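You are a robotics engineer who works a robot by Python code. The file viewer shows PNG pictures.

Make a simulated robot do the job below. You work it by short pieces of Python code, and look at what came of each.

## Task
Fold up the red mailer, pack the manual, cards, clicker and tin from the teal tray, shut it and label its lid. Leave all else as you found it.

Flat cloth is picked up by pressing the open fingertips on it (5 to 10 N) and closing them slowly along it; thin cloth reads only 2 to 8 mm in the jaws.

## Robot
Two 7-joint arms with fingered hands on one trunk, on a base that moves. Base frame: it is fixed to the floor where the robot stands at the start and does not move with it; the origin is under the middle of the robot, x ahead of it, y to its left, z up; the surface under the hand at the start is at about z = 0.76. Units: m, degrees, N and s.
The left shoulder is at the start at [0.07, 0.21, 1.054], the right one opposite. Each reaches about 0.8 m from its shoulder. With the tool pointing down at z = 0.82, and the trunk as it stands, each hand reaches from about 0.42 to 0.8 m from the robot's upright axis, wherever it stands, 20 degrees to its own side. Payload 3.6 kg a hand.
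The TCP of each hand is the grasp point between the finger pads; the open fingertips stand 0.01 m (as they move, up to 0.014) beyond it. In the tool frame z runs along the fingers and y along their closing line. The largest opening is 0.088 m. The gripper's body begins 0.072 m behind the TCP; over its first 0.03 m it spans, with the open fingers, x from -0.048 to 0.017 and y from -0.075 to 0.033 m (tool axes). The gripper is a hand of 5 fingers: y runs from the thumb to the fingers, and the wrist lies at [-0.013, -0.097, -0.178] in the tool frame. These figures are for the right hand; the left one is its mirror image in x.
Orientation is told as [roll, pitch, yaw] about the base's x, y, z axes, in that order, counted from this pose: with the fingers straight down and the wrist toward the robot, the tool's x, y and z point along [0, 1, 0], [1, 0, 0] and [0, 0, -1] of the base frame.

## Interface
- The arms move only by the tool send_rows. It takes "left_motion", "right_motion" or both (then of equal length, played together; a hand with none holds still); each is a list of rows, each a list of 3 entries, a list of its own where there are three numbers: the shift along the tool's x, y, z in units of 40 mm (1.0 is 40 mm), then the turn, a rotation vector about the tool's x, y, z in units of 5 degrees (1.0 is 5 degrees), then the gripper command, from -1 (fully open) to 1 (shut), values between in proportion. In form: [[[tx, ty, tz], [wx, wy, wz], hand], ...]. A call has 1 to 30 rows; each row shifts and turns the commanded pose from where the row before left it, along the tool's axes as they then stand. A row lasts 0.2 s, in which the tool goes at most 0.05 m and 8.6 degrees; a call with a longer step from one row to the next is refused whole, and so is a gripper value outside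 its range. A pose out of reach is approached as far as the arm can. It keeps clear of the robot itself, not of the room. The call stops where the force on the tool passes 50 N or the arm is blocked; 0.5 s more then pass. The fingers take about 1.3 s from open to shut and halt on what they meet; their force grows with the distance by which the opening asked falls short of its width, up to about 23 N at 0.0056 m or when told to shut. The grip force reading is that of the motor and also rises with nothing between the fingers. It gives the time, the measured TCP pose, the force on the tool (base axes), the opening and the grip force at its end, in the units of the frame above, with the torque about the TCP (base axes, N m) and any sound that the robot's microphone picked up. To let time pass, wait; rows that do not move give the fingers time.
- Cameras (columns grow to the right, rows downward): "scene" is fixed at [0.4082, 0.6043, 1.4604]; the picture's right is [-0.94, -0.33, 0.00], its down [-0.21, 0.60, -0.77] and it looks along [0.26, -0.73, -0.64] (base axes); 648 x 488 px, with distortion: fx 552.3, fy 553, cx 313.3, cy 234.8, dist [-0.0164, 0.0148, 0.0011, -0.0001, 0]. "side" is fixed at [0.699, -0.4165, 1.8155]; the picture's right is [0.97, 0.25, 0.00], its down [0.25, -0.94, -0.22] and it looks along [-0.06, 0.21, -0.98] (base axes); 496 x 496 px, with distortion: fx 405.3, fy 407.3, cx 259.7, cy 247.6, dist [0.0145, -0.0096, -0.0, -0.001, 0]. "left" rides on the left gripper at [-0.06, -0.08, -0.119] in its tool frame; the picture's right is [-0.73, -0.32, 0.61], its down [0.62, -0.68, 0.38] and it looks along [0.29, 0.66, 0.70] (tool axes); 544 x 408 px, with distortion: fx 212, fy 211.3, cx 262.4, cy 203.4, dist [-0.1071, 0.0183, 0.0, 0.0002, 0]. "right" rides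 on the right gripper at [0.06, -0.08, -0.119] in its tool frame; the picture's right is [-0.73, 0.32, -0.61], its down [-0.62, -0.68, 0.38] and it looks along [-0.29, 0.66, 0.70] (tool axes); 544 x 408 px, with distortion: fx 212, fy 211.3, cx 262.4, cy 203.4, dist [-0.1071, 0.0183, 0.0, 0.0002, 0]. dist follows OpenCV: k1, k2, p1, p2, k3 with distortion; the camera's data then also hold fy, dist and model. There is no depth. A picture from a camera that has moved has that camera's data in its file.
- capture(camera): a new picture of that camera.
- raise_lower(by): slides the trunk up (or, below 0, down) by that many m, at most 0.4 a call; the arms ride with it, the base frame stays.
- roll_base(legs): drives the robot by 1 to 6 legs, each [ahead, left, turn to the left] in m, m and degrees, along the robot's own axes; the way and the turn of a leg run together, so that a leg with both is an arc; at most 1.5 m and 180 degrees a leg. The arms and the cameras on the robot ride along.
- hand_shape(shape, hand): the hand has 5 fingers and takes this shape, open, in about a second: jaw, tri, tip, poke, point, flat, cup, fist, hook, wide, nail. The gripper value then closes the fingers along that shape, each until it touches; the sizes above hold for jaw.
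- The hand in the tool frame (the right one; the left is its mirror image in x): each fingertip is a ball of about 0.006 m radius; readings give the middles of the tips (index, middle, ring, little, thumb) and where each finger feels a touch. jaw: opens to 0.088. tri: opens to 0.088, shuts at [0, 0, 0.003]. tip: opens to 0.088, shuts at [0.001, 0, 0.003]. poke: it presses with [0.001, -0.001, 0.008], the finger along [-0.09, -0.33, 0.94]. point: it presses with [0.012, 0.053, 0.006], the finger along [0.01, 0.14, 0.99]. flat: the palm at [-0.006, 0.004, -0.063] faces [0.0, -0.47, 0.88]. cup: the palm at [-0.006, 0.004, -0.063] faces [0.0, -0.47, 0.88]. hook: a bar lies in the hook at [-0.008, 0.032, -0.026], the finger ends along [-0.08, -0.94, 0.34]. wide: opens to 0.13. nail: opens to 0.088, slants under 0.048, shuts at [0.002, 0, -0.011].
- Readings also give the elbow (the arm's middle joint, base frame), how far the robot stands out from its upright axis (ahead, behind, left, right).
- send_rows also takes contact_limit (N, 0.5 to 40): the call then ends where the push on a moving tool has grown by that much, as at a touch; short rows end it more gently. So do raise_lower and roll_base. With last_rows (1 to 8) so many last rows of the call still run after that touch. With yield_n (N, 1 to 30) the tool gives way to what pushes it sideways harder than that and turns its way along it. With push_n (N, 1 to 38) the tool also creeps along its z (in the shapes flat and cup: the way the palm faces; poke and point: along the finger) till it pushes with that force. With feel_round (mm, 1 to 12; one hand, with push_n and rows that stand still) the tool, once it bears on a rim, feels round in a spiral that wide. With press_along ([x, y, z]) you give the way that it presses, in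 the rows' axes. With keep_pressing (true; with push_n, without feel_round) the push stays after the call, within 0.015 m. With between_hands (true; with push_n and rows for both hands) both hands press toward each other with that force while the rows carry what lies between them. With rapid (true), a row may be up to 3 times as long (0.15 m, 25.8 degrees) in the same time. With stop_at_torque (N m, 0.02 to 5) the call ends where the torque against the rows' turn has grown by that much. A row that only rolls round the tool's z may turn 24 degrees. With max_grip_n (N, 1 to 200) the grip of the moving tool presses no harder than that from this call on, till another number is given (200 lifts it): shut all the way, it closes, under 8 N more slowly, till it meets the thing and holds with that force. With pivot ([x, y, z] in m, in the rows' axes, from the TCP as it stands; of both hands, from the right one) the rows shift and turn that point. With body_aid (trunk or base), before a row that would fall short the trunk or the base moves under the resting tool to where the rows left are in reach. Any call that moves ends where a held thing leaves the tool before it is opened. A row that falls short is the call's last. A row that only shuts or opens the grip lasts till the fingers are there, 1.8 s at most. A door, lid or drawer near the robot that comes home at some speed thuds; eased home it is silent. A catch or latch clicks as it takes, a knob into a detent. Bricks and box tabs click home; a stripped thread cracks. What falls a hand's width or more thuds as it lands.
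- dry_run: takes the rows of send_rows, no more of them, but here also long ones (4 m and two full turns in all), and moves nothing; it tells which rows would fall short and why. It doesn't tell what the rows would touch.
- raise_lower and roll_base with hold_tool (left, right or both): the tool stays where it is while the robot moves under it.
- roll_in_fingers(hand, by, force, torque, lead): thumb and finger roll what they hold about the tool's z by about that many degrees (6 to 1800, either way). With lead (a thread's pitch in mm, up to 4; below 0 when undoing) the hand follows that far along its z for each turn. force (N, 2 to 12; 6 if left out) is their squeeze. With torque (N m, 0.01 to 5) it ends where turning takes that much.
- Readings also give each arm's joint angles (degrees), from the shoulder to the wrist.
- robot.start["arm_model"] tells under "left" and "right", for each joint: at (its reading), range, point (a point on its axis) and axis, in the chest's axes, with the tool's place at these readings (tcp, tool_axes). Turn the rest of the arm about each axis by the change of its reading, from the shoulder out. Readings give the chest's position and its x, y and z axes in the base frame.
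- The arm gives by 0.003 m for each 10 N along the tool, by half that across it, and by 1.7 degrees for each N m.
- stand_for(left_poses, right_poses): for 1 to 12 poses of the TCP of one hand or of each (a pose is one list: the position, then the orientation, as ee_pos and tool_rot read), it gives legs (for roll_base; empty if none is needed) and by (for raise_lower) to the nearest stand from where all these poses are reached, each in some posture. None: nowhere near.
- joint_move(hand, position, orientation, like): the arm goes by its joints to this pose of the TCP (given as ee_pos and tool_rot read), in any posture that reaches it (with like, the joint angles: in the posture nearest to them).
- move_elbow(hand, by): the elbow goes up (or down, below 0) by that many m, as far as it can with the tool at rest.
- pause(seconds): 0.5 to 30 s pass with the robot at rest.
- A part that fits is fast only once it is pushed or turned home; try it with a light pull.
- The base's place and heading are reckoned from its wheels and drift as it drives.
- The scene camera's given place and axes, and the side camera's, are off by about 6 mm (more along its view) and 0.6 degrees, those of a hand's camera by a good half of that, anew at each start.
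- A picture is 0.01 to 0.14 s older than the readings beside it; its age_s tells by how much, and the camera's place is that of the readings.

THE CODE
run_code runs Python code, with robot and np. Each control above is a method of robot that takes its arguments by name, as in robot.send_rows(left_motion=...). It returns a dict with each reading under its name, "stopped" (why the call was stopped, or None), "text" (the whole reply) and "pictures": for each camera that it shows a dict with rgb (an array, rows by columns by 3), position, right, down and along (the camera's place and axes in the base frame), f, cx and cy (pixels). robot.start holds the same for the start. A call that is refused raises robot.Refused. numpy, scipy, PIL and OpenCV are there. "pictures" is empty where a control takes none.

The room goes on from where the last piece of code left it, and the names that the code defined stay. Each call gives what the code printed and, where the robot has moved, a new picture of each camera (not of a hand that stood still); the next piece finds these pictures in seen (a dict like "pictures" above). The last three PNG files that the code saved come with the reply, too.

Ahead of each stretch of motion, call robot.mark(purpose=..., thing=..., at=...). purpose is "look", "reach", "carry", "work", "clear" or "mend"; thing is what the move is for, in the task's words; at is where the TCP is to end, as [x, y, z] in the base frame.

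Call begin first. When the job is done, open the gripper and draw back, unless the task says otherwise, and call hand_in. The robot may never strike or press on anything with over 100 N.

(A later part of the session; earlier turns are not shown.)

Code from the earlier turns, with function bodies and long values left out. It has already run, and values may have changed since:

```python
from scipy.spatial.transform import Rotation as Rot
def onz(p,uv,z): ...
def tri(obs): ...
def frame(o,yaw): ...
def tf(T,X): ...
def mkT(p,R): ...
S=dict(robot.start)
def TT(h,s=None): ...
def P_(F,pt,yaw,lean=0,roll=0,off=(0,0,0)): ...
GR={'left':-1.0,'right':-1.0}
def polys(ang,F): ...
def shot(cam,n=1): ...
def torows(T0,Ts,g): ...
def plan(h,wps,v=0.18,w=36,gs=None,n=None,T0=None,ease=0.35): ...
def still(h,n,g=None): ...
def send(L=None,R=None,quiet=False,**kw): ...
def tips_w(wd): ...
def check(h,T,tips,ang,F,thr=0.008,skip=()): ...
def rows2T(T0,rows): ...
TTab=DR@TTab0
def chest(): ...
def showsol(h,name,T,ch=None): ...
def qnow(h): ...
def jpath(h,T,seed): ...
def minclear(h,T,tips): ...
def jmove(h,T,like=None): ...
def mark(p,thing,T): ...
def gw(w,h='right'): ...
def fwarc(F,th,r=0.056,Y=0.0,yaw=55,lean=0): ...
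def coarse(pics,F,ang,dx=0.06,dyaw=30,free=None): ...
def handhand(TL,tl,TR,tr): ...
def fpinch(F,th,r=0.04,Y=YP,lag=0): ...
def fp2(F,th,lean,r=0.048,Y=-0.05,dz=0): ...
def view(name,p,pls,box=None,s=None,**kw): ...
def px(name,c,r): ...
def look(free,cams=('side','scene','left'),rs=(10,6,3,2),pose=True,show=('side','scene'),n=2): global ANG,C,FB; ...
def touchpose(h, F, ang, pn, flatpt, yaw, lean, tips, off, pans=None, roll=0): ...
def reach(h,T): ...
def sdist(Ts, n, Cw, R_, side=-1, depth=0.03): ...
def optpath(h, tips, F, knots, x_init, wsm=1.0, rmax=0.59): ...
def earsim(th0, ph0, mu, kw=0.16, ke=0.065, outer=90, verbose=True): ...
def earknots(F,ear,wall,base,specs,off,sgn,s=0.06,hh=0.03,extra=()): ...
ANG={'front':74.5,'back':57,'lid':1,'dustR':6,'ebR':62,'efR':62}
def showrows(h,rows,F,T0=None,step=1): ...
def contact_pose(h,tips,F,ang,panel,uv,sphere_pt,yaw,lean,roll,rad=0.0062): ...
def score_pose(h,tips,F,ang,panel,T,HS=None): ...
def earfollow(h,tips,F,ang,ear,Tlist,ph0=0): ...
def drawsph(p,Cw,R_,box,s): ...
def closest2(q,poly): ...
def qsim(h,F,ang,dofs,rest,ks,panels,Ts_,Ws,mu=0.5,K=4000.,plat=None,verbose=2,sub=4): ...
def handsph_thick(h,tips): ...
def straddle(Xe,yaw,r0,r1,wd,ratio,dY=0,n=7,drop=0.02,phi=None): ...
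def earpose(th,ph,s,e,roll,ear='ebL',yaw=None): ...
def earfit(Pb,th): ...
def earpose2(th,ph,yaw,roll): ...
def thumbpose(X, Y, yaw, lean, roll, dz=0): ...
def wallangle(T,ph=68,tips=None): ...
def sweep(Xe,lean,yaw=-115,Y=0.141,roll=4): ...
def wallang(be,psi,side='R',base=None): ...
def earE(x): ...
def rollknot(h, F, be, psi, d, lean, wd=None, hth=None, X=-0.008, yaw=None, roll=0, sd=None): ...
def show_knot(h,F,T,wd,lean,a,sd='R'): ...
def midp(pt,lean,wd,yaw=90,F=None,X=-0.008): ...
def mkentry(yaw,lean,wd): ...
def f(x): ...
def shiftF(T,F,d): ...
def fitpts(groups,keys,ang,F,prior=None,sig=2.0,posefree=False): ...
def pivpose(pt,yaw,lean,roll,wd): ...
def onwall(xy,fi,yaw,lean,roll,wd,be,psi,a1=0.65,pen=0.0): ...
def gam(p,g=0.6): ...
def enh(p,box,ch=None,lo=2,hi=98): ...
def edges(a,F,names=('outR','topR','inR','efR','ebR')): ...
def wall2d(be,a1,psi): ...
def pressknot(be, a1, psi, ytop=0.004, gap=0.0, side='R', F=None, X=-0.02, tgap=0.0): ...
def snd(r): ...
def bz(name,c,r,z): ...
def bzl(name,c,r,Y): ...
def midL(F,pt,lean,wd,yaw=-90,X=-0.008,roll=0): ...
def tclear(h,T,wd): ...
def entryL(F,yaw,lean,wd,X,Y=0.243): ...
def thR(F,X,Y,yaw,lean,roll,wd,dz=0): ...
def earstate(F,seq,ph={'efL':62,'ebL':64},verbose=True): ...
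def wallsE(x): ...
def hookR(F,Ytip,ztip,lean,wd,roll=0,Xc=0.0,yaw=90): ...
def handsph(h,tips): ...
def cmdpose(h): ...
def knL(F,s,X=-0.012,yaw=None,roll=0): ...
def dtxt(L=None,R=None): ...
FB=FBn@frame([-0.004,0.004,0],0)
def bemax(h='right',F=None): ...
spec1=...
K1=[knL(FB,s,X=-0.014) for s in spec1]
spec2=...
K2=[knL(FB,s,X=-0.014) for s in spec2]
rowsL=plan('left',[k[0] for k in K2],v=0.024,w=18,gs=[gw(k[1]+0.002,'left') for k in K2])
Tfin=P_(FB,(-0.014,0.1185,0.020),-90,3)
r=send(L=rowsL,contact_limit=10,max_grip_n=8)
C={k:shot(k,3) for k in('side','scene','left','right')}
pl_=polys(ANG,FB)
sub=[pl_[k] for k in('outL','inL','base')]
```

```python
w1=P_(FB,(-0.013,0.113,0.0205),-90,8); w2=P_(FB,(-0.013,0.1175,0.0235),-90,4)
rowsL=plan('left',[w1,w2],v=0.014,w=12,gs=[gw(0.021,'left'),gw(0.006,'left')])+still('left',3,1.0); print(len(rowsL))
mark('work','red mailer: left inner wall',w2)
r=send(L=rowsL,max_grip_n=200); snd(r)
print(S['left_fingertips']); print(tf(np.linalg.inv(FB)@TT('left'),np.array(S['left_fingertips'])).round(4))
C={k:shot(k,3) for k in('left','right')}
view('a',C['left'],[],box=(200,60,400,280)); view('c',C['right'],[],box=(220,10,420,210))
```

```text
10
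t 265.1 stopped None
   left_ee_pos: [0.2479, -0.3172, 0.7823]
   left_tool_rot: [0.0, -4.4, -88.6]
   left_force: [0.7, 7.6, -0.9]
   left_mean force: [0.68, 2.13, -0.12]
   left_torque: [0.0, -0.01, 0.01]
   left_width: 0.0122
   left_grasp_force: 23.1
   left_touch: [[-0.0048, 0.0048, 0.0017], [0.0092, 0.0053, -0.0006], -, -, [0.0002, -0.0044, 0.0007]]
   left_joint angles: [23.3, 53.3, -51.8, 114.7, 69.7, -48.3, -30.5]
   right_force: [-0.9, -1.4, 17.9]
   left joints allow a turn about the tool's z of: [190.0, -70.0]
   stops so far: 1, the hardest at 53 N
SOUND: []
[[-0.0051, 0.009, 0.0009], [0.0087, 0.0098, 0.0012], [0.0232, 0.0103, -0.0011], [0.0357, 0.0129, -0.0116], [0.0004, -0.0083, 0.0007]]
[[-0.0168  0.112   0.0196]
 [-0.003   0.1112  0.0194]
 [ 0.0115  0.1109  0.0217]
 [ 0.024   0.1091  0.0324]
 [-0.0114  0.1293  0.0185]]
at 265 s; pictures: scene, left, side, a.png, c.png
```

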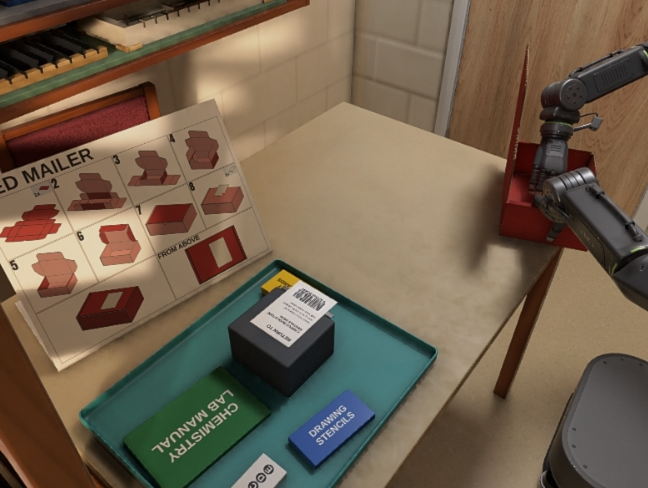

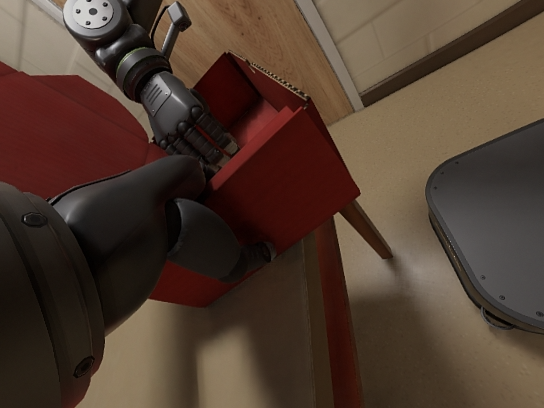

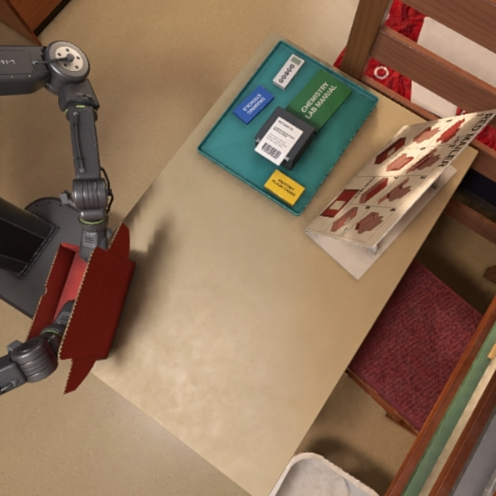

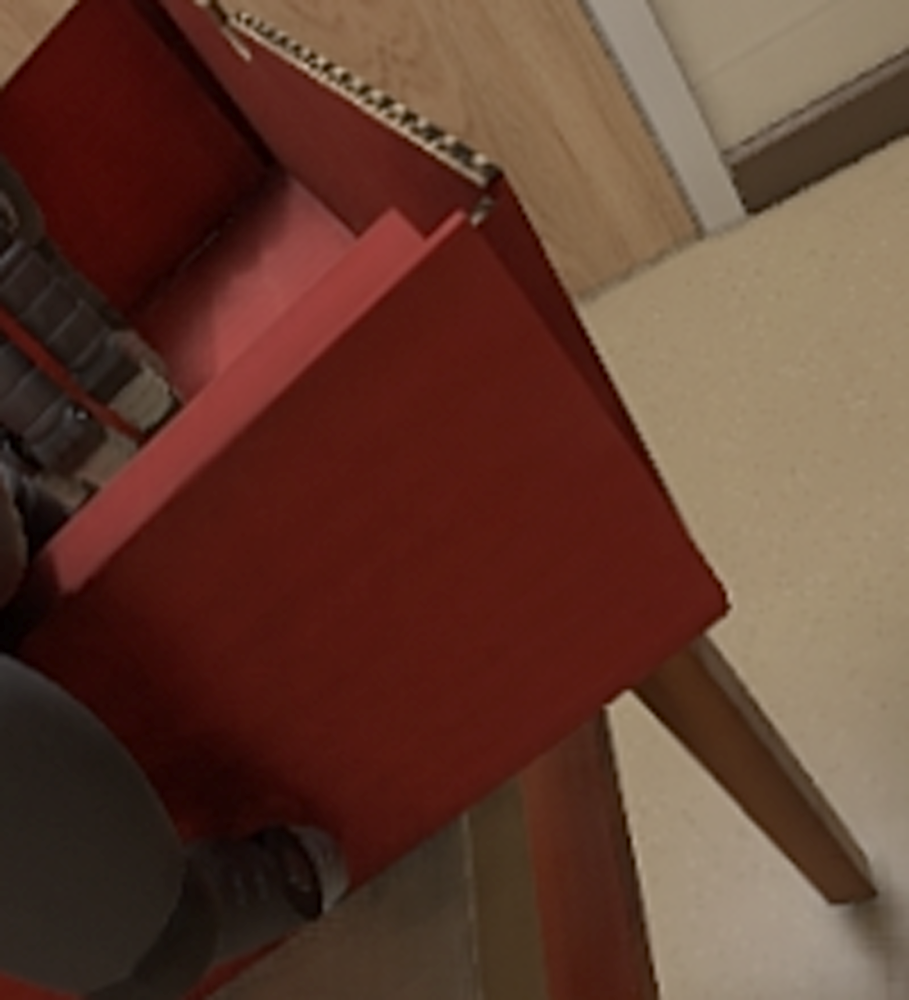

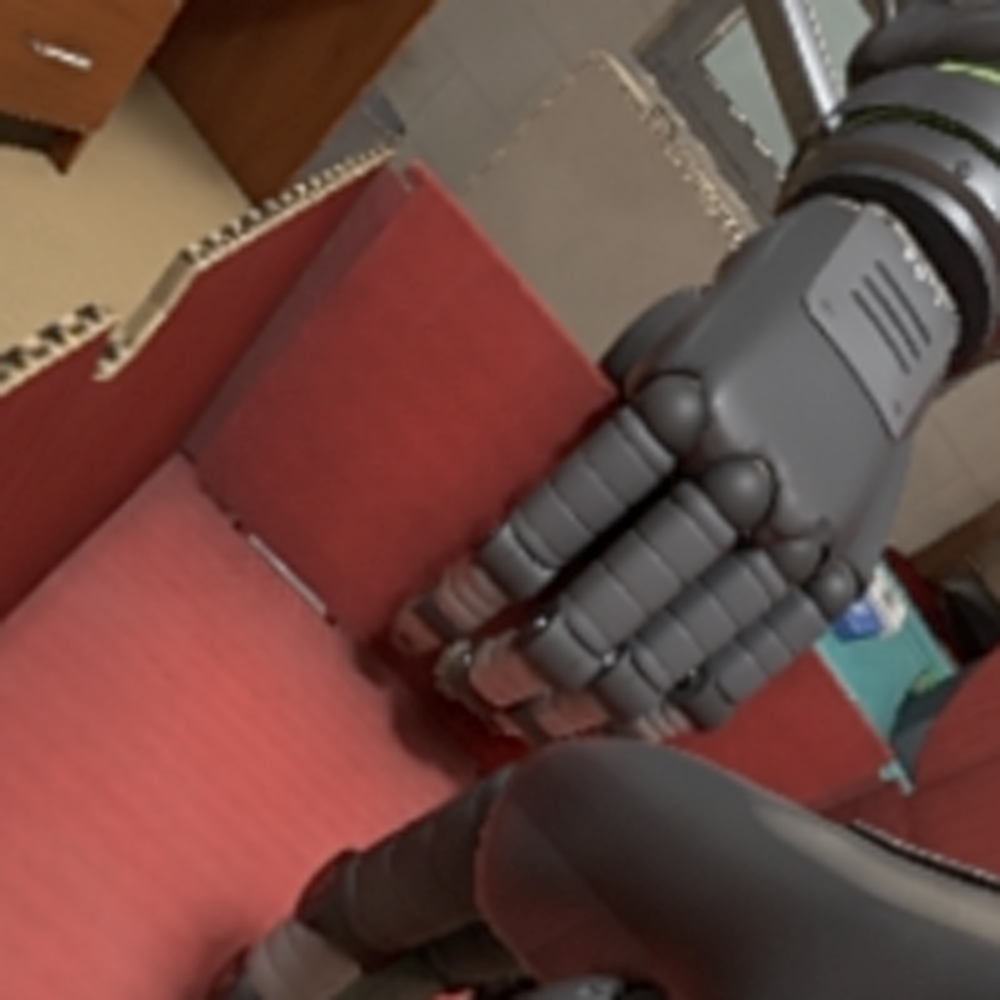

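```python
T=TT('left'); dn=(T[:3,:3].T@np.array([0,0,-1.0])).round(3).tolist()
mark('work','red mailer: left inner wall',shiftF(T,FB,(0,0,-0.008)))
r=send(L=still('left',8,1),push_n=30,press_along=dn); snd(r)
print((np.linalg.inv(FB)@TT('left'))[:3,3].round(4)); print(S['left_fingertips'])
C={k:shot(k,3) for k in('left','right')}
view('a',C['left'],[],box=(200,60,400,280)); view('c',C['right'],[],box=(220,10,420,210))
```

```text
t 267.0 stopped None
   left_ee_pos: [0.2463, -0.3178, 0.7771]
   left_tool_rot: [0.4, -4.7, -88.5]
   left_force: [-1.4, 9.6, 28.5]
   left_mean force: [-0.78, 8.7, 19.77]
   left_torque: [0.09, 0.0, -0.02]
   left_width: 0.0105
   left_grasp_force: 23.1
   left_touch: [[-0.0043, 0.0045, 0.0021], [0.0091, 0.005, 0.0024], [0.0232, 0.0061, -0.0013], -, [0.0003, -0.0042, 0.0005]]
   left_joint angles: [22.9, 52.8, -52.0, 113.6, 69.7, -47.5, -31.6]
   right_force: [0.3, -2.1, 17.6]
   left joints allow a turn about the tool's z of: [200.0, -80.0]
   heard: click, click
   stops so far: 1, the hardest at 53 N
SOUND: ['heard: click, click']
[-0.0134  0.1205  0.0146]
[[-0.0044, 0.0077, 0.0014], [0.0087, 0.0092, 0.001], [0.0234, 0.0099, -0.0008], [0.0357, 0.0129, -0.0116], [-0.0004, -0.0073, 0.0008]]
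at 267 s; pictures: scene, left, side, a.png, c.png
```

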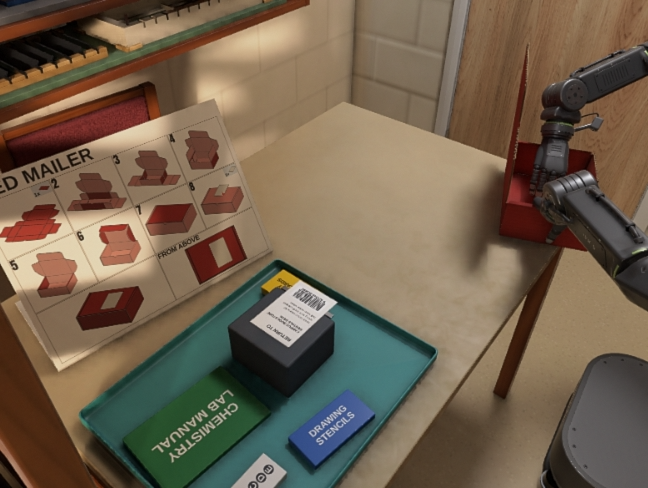

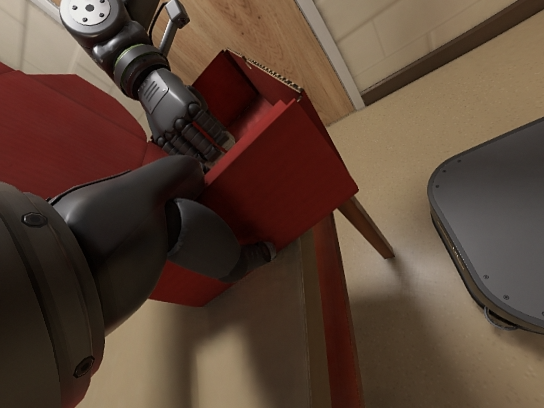

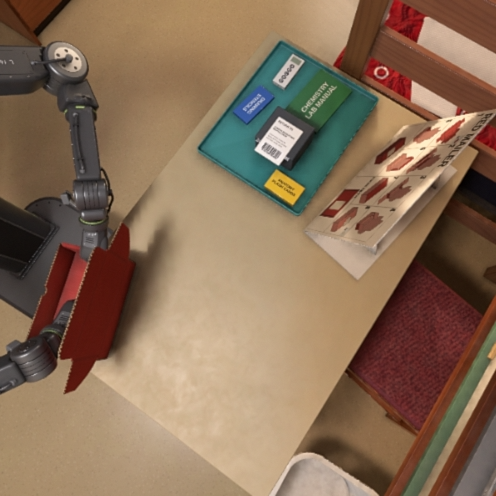

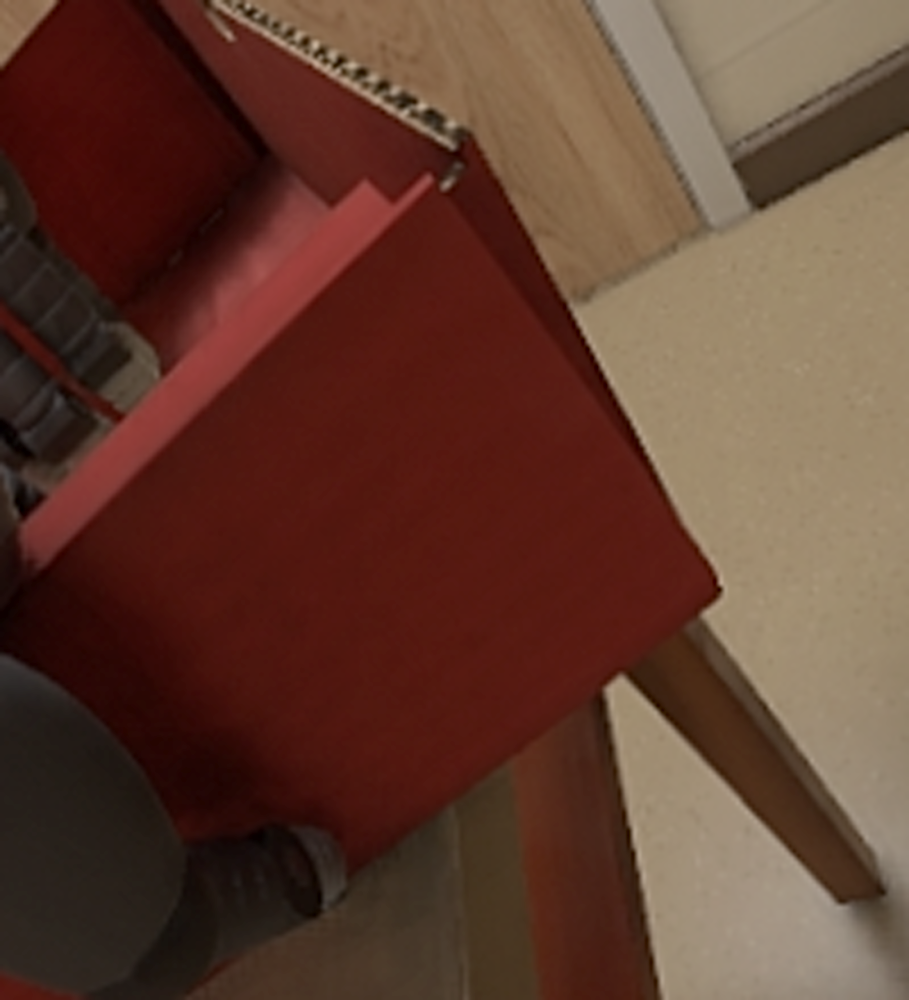

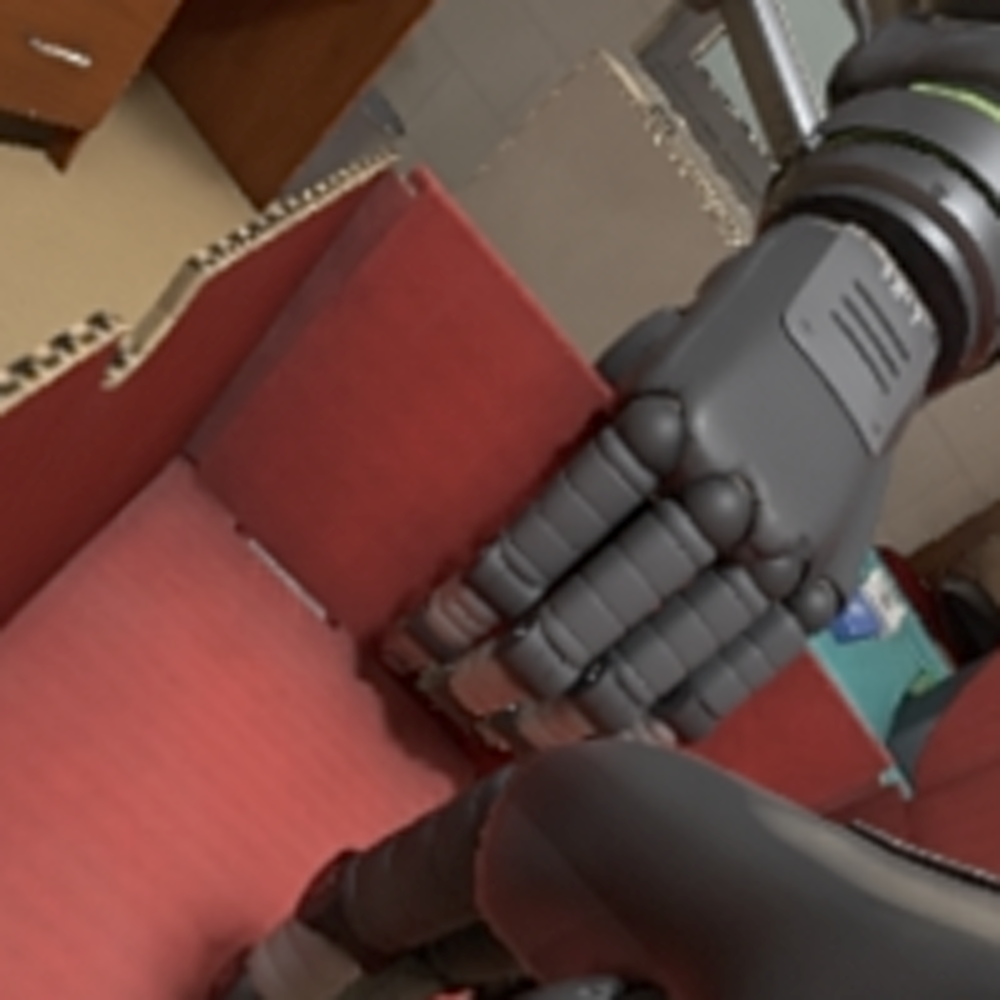

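```python
ANG.update(outL=90,topL=90,inL=90,efL=90,ebL=90,back=85.5)
Cs=shot('scene',8); Cd=shot('side',8)
view('a',gam(Cs,0.8),[],box=(200,255,400,410),s=5.4)
view('b',gam(Cd,0.8),[],box=(190,30,390,225),s=5.2)
view('c',gam(Cs,0.8),[],box=(100,350,400,488),s=3.6)
```

```text
at 267 s; pictures: a.png, b.png, c.png
```

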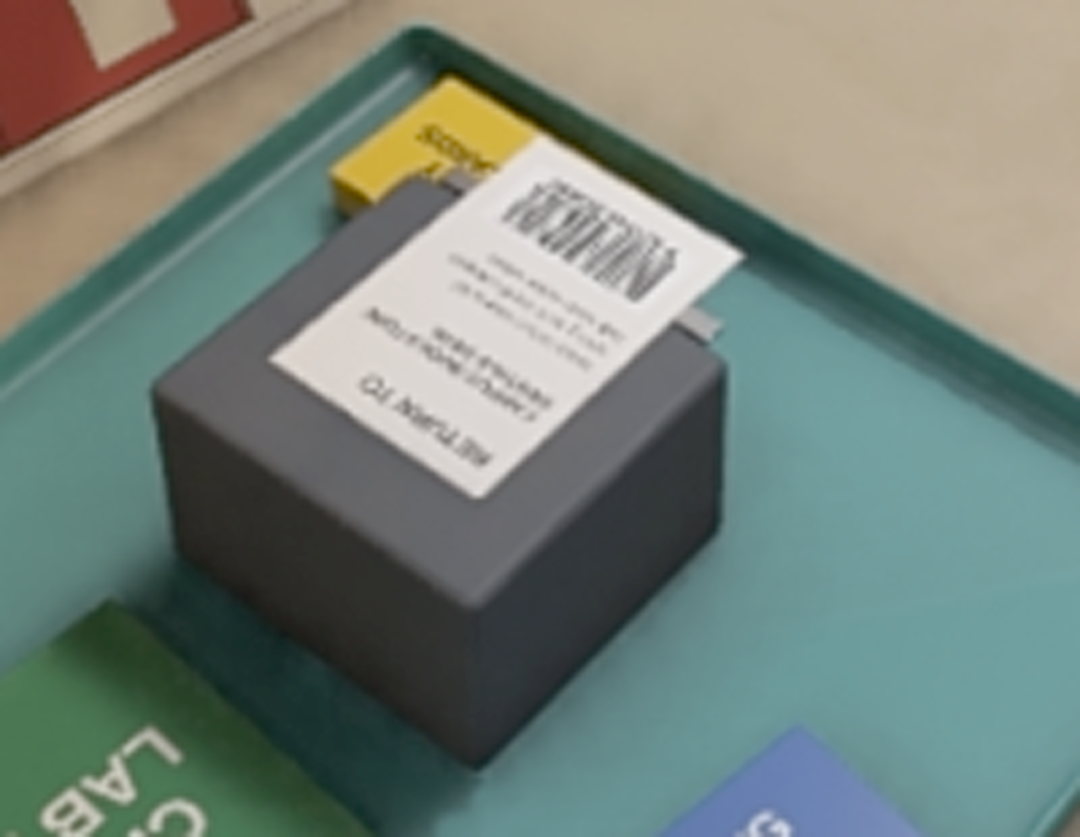

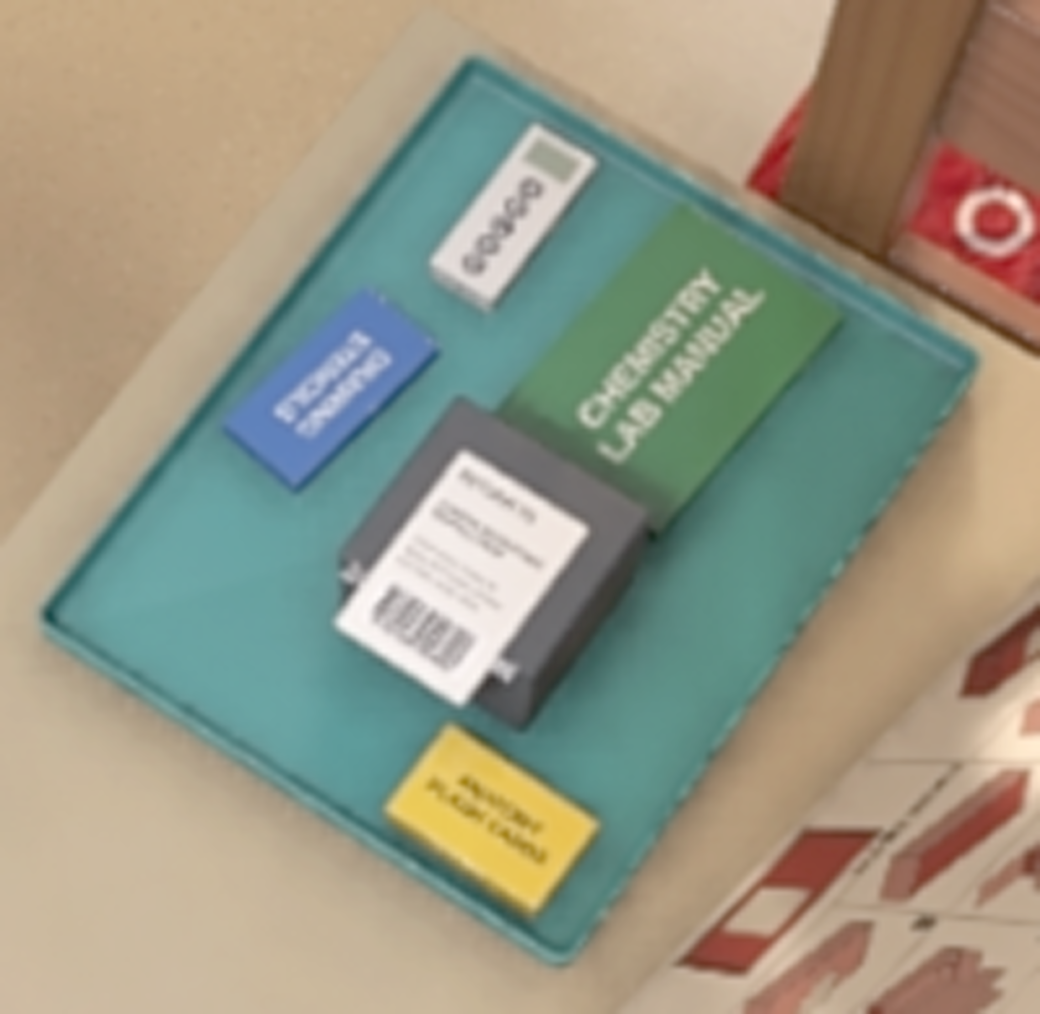

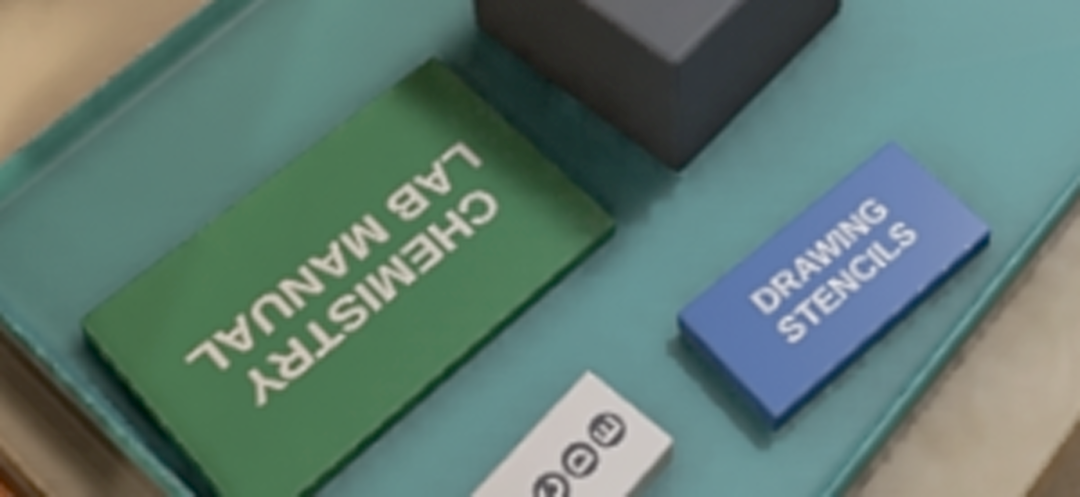

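```python
TTi=np.linalg.inv(TTab)
def t2(*obs):
    X,res=tri([px(*o) for o in obs]); return tf(TTi,np.array(X)).round(4),np.round(res,4)
pairs={'label A':[('a',268,360),('b',590,527)],'label B':[('a',480,499),('b',462,448)],'label C':[('a',748,258),('b',334,623)],'label D':[('a',540,135),('b',462,708)],
'disp top1':[('a',152,388),('b',652,512)],'disp top2':[('a',475,605),('b',458,395)],'disp top3':[('a',727,362),('b',338,560)],
'cards 1':[('a',447,75),('b',535,912)],'cards 2':[('a',330,172),('b',602,822)],
'man 1':[('c',433,58),('b',662,530)],'man 2':[('c',83,322),('b',843,312)],
'tin 1':[('c',893,142),('b',295,483)],'tin 2':[('c',990,233),('b',222,428)],'tin 3':[('c',777,415),('b',368,287)],'tin 4':[('c',678,318),('b',440,342)],
'click 1':[('c',588,372),('b',490,298)],'click 2':[('c',673,440),('b',432,260)]}
for k,v in pairs.items(): print(k,*t2(*v))
def tz(name,c,r,z):
    p,uv=px(name,c,r); return tf(TTi,np.array(onz(p,uv,0.7605+z)).ravel()).round(4)
print('disp foot',tz('a',478,770,0.003),tz('a',720,530,0.003),tz('a',175,548,0.003))
```

```text
label A [0.274  0.8043 0.0809] [[ 0.1  0. ]
 [ 0.  -0. ]]
label B [0.1968 0.8039 0.0814] [[ 0.2  0. ]
 [ 0.1 -0. ]]
label C [0.1961 0.6892 0.0786] [[-0.2 -0. ]
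 [-0.1  0. ]]
label D [0.2743 0.688  0.0784] [[ 0.  0.]
 [ 0. -0.]]
disp top1 [0.2942 0.83   0.0778] [[-0.4 -0. ]
 [-0.2  0. ]]
disp top2 [0.1774 0.8288 0.0784] [[ 0.  0.]
 [ 0. -0.]]
disp top3 [0.1781 0.7206 0.0748] [[ 0.5  0. ]
 [ 0.3 -0. ]]
cards 1 [0.3558 0.6399 0.0196] [[ 0.4  0. ]
 [ 0.3 -0. ]]
cards 2 [0.3563 0.699  0.0199] [[-0.6 -0.1]
 [-0.4  0. ]]
man 1 [0.2921 0.858  0.0147] [[-0.6 -0.1]
 [-0.3  0.1]]
man 2 [0.3048 1.0244 0.0153] [[ 0.1  0. ]
 [ 0.1 -0. ]]
tin 1 [0.115  0.7693 0.016 ] [[0.3 0. ]
 [0.2 0. ]]
tin 2 [0.0622 0.776  0.0113] [[0.7 0. ]
 [0.3 0. ]]
tin 3 [0.08   0.8889 0.0155] [[-0.2 -0. ]
 [-0.1  0. ]]
tin 4 [0.1321 0.883  0.0165] [[-0.1 -0. ]
 [-0.   0. ]]
click 1 [0.1416 0.9202 0.019 ] [[ 0.9  0.1]
 [ 0.4 -0. ]]
click 2 [0.1014 0.9207 0.0192] [[ 0.  0.]
 [ 0. -0.]]
disp foot [0.1799 0.8282 0.003 ] [0.1782 0.7225 0.003 ] [0.2974 0.8274 0.003 ]
at 267 s; pictures: none, as the robot has not moved
```

```python
look(['back'],cams=('side','scene'),show=())
TLc=cmdpose('left')[0]; TRc=cmdpose('right')[0]; TLm=TT('left')
print((TLc[:3,3]-TLm[:3,3]).round(4),(TRc[:3,3]-TT('right')[:3,3]).round(4))
FBp=TTab@frame([0.19,0.27,0.002],0)
relL=np.linalg.inv(FB)@TLm; relL[2,3]+=0.0015
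def Lat(F,dz,le=0): 
    T=F@relL; R=Rot.from_rotvec(-F[:3,0]*np.radians(le)).as_matrix(); return mkT(T[:3,3]+[0,0,dz],R@T[:3,:3])
Fm=TTab@frame([0.13,0.2,0.002],10)
RB=frame([*S['robot x, y, heading'][:2],0],S['robot x, y, heading'][2])
Rp=P_(RB,(0.34,-0.36,0.97),45,10)
R1=P_(FB,(-0.015,-0.05,0.06),90,2); R2=P_(FB,(-0.04,-0.075,0.135),80,5)
rowsR=plan('right',[R1,R2,Rp],v=[0.13,0.18,0.2],w=36,gs=[gw(0.03)]*3,T0=TRc)
r0=plan('left',[Lat(FB,0)],n=3,T0=TLc)+still('left',3)
r1=plan('left',[Lat(FB,0.016,2),Lat(Fm,0.024,2.5),Lat(FBp,0.016,2),Lat(FBp,0.003,0.5)],v=[0.04,0.09,0.09,0.03],w=14,T0=Lat(FB,0))
rowsL=r0+r1; N=len(rowsL); print(len(rowsR),N)
rowsR=rowsR+still('right',N-len(rowsR),gw(0.03))
for i,(Tl,Tr) in enumerate(zip(rows2T(TLc,rowsL),rows2T(TRc,rowsR))):
    F=Tl@np.linalg.inv(relL) if i>5 else FB
    c=check('right',Tr,tips_w(0.03),ANG,F,0.025,skip=('base',))
    if c: print(i,c)
print(reach('left',Lat(FBp,0)),dtxt(rowsL,rowsR))
```

```text
fit n [229, 270] mad 0.36 pos [ 0.2626 -0.4362  0.7625] yaw 1.37 {'front': 85.0, 'back': 86.2, 'lid': 0.0, 'dustR': 4.0, 'ebR': 90.0, 'efR': 90.0, 'efL': 90.0, 'ebL': 90.0, 'outR': 90.0, 'topR': 90.0, 'inR': 90.0, 'outL': 90.0, 'topL': 90.0, 'inL': 90.0, 'dustL': 0.0}
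[ 0.001  -0.0022 -0.012 ] [ 0.0009  0.0002 -0.0083]
15 25
0 {'outR': ('ring0', 19), 'topR': ('ring0', 16), 'inR': ('ring0', 16), 'table': ('middle', 0)}
1 {'table': ('thumb', 19)}
0.584988816501264 every row is in reach
at 267 s; pictures: scene, side
```

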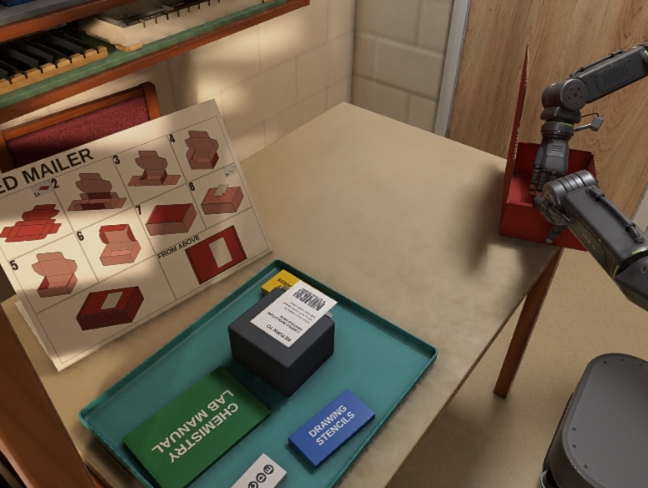

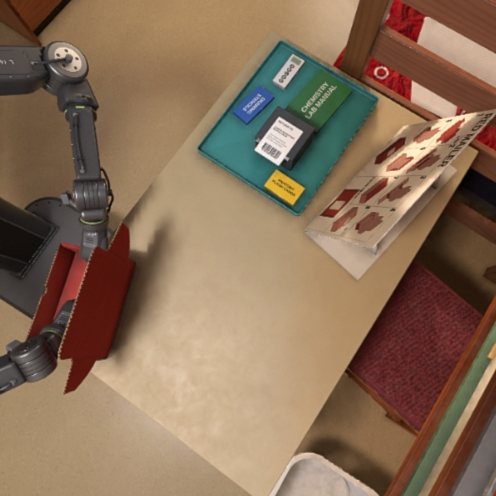

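```python
mark('carry','red mailer',Lat(FBp,0.003))
r=send(rowsL,rowsR); snd(r)
FB=FBp.copy()
look(['back'],cams=('side','scene'),show=('side','scene'))
Ft=np.linalg.inv(TTab)@FB; print(Ft[:3,3].round(4),np.degrees(np.arctan2(Ft[1,0],Ft[0,0])))
print((np.linalg.inv(FB)@TT('left'))[:3,3].round(4))
```

```text
t 268.2 stopped stopped in row 4 (right hand): the held thing left the tool; the commanded pose is now the measured one
   left_ee_pos: [0.2461, -0.3191, 0.7796]
   left_tool_rot: [0.0, -4.5, -88.8]
   left_force: [0.2, 1.0, 0.0]
   left_torque: [0.01, 0.0, -0.04]
   left_width: 0.0098
   left_grasp_force: 23.3
   left_touch: [[-0.0029, 0.0067, 0.003], [0.0073, 0.0077, 0.0017], [0.023, 0.0065, -0.0019], -, [-0.0002, -0.0028, 0.0009]]
   left_joint angles: [22.9, 53.3, -51.9, 114.8, 69.5, -47.9, -30.7]
   right_ee_pos: [0.2509, -0.4805, 0.7873]
   right_tool_rot: [0.0, -1.1, 91.7]
   right_force: [0.1, 0.7, 0.1]
   right_torque: [0.01, 0.02, 0.01]
   right_width: 0.0291
   right_grasp_force: 0.1
   right_joint angles: [60.0, 31.4, -85.1, 88.5, 98.6, -56.7, -63.1]
   left joints allow a turn about the tool's z of: [200.0, -80.0]
   right joints allow a turn about the tool's z of: [100.0, -120.0]
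   stops so far: 1, the hardest at 53 N
   stopped in row 4 (right hand): the held thing left the tool; the commanded pose is now the measured one
SOUND: []
fit n [3, 10] mad 0.16 pos [ 0.38   -0.3305  0.7625] yaw 2.61 {'front': 85.0, 'back': 86.2, 'lid': 0.0, 'dustR': 4.0, 'ebR': 90.0, 'efR': 90.0, 'efL': 90.0, 'ebL': 90.0, 'outR': 90.0, 'topR': 90.0, 'inR': 90.0, 'outL': 90.0, 'topL': 90.0, 'inL': 90.0, 'dustL': 0.0}
[0.1447 0.2759 0.002 ] 22.487585610117424
[-0.1332  0.0175  0.0171]
at 268 s; pictures: scene, right, side, a.png, b.png
```

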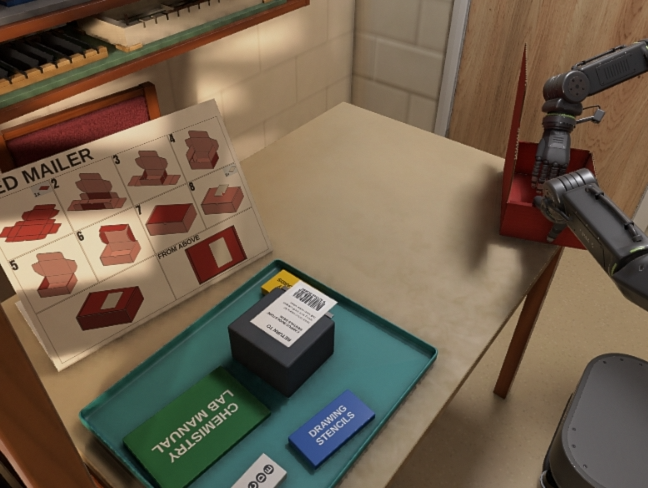

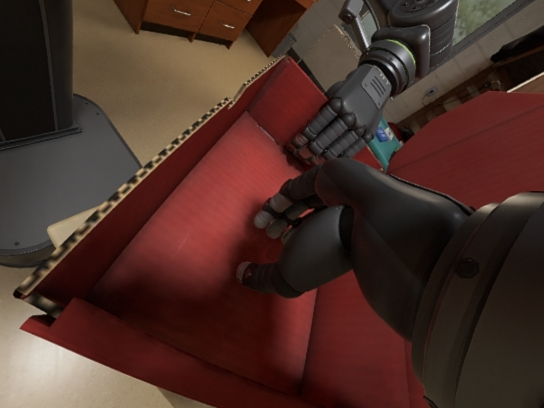

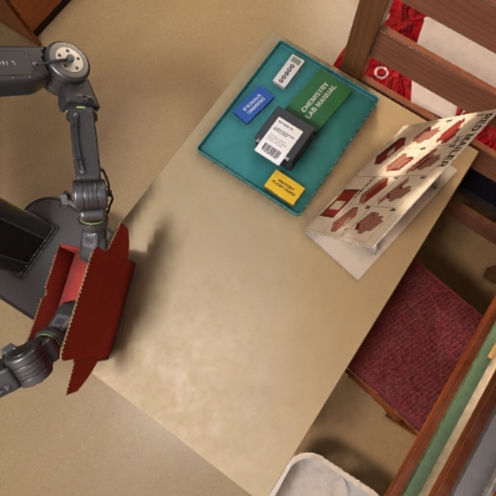

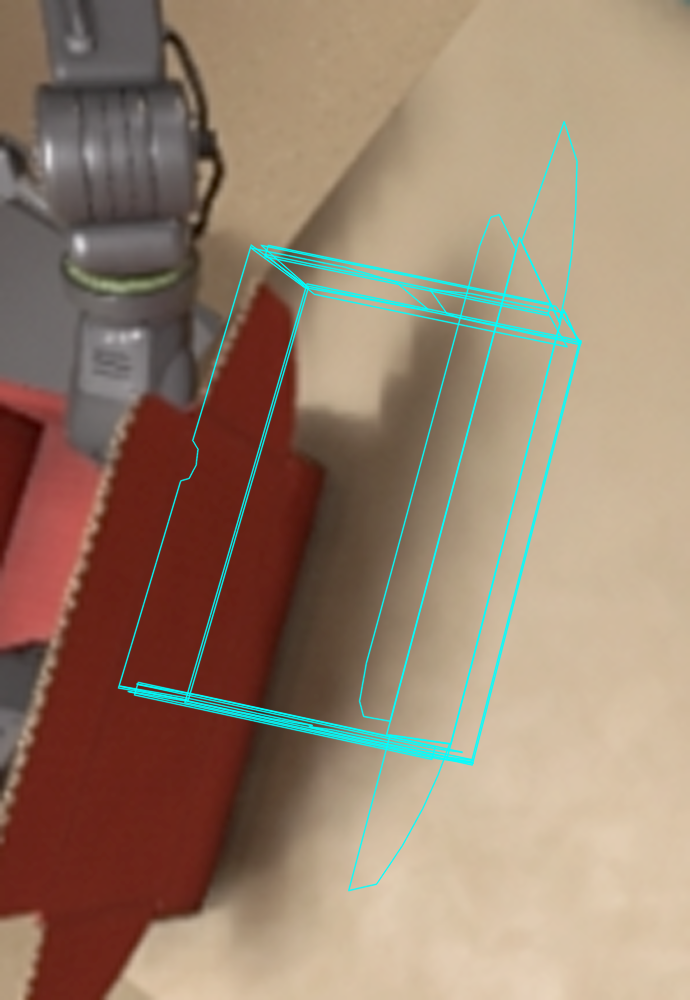

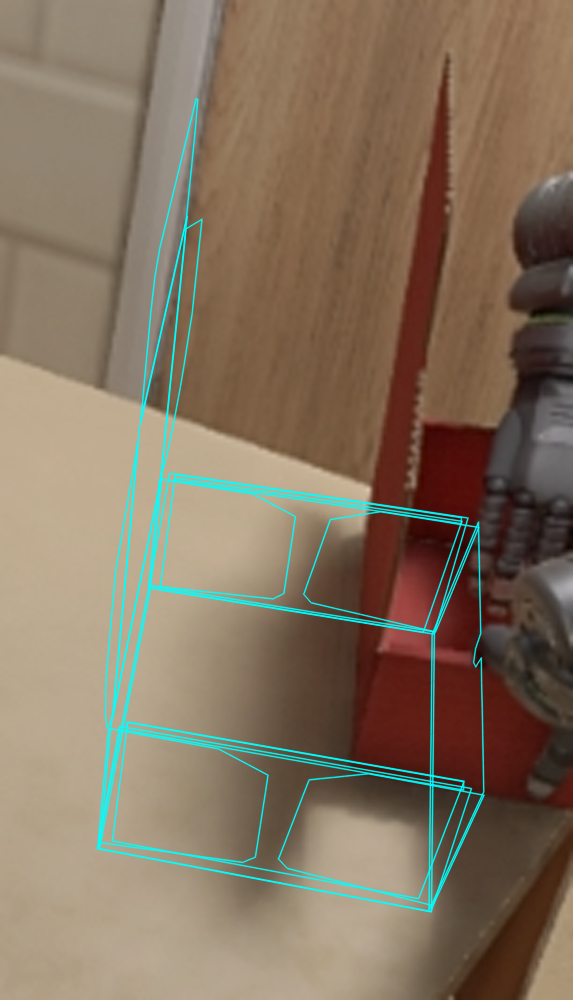

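```python
FB=frame([0.2626,-0.4375,0.7625],1.0)
look(['back'],cams=('side','scene'),show=())
GR['right']=gw(0.03)
TLc=cmdpose('left')[0]; TRc=cmdpose('right')[0]; TLm=TT('left')
relL=np.linalg.inv(FB)@TLm; print(relL[:3,3].round(4),(TLc[:3,3]-TLm[:3,3]).round(4))
R1=P_(FB,(-0.018,-0.052,0.075),89,2); R2=P_(FB,(-0.04,-0.075,0.135),80,5)
rowsR=plan('right',[R1,R2,Rp],v=[0.15,0.18,0.2],w=36,gs=[gw(0.03)]*3,T0=TRc)
r1=plan('left',[Lat(FB,0.016,2),Lat(Fm,0.024,2.5),Lat(FBp,0.016,2),Lat(FBp,0.002,0.5)],v=[0.04,0.09,0.09,0.03],w=14,T0=TLc)
rowsL=still('left',4)+r1; N=len(rowsL); print(len(rowsR),N)
rowsR=rowsR+still('right',N-len(rowsR),gw(0.03))
bad=0
for i,(Tl,Tr) in enumerate(zip(rows2T(TLc,rowsL),rows2T(TRc,rowsR))):
    F=Tl@np.linalg.inv(relL)
    c=check('right',Tr,tips_w(0.03),ANG,F,0.015,skip=('base',))
    if c: print(i,c); bad+=1
t=dtxt(rowsL,rowsR); print(t)
if 'every row' in t and bad==0:
    mark('carry','red mailer',Lat(FBp,0.002))
    r=send(rowsL,rowsR); snd(r)
    if not r['stopped']:
        FB=FBp.copy()
        look(['back'],cams=('side','scene'),show=('side','scene'))
        Ft=np.linalg.inv(TTab)@FB; print(Ft[:3,3].round(4),np.degrees(np.arctan2(Ft[1,0],Ft[0,0])))
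        print((np.linalg.inv(FB)@TT('left'))[:3,3].round(4))
```

```text
fit n [229, 283] mad 0.34 pos [ 0.2641 -0.4387  0.7625] yaw 2.46 {'front': 85.0, 'back': 86.1, 'lid': 0.0, 'dustR': 4.0, 'ebR': 90.0, 'efR': 90.0, 'efL': 90.0, 'ebL': 90.0, 'outR': 90.0, 'topR': 90.0, 'inR': 90.0, 'outL': 90.0, 'topL': 90.0, 'inL': 90.0, 'dustL': 0.0}
[-0.0129  0.1203  0.0171] [ 0.0004  0.0006 -0.001 ]
14 23
every row is in reach
t 274.0 stopped None
   left_ee_pos: [0.4495, -0.2335, 0.7833]
   left_tool_rot: [0.2, -4.9, -111.2]
   left_force: [-0.4, 0.3, 0.1]
   left_torque: [-0.02, 0.01, -0.02]
   left_width: 0.0094
   left_grasp_force: 22.7
   left_touch: [[-0.0033, 0.0067, 0.0022], [0.009, 0.006, 0.0018], [0.0215, 0.0048, 0.0006], -, [-0.0004, -0.002, 0.0016]]
   left_joint angles: [60.5, 36.1, -71.6, 41.5, 117.2, -77.4, -102.4]
   right_ee_pos: [0.0614, -0.7723, 0.9703]
   right_tool_rot: [-0.3, -10.2, 28.8]
   right_force: [-1.0, -0.4, 0.3]
   right_torque: [0.01, 0.02, -0.01]
   right_width: 0.0291
   right_grasp_force: 0.0
   right_joint angles: [68.5, 113.9, -83.5, 128.4, 125.5, -37.0, -52.6]
   left joints allow a turn about the tool's z of: [0.0, -60.0]
   right joints allow a turn about the tool's z of: [20.0, -60.0]
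   stops so far: 1, the hardest at 53 N
SOUND: []
fit n [220, 235] mad 0.45 pos [ 0.4312 -0.3531  0.7625] yaw -14.26 {'front': 85.0, 'back': 86.5, 'lid': 0.0, 'dustR': 4.0, 'ebR': 90.0, 'efR': 90.0, 'efL': 90.0, 'ebL': 90.0, 'outR': 90.0, 'topR': 90.0, 'inR': 90.0, 'outL': 90.0, 'topL': 90.0, 'inL': 90.0, 'dustL': 0.0}
[0.2006 0.272  0.002 ] 5.619458745384947
[-0.0118  0.1204  0.0208]
at 274 s; pictures: scene, right, left, side, a.png, b.png
```

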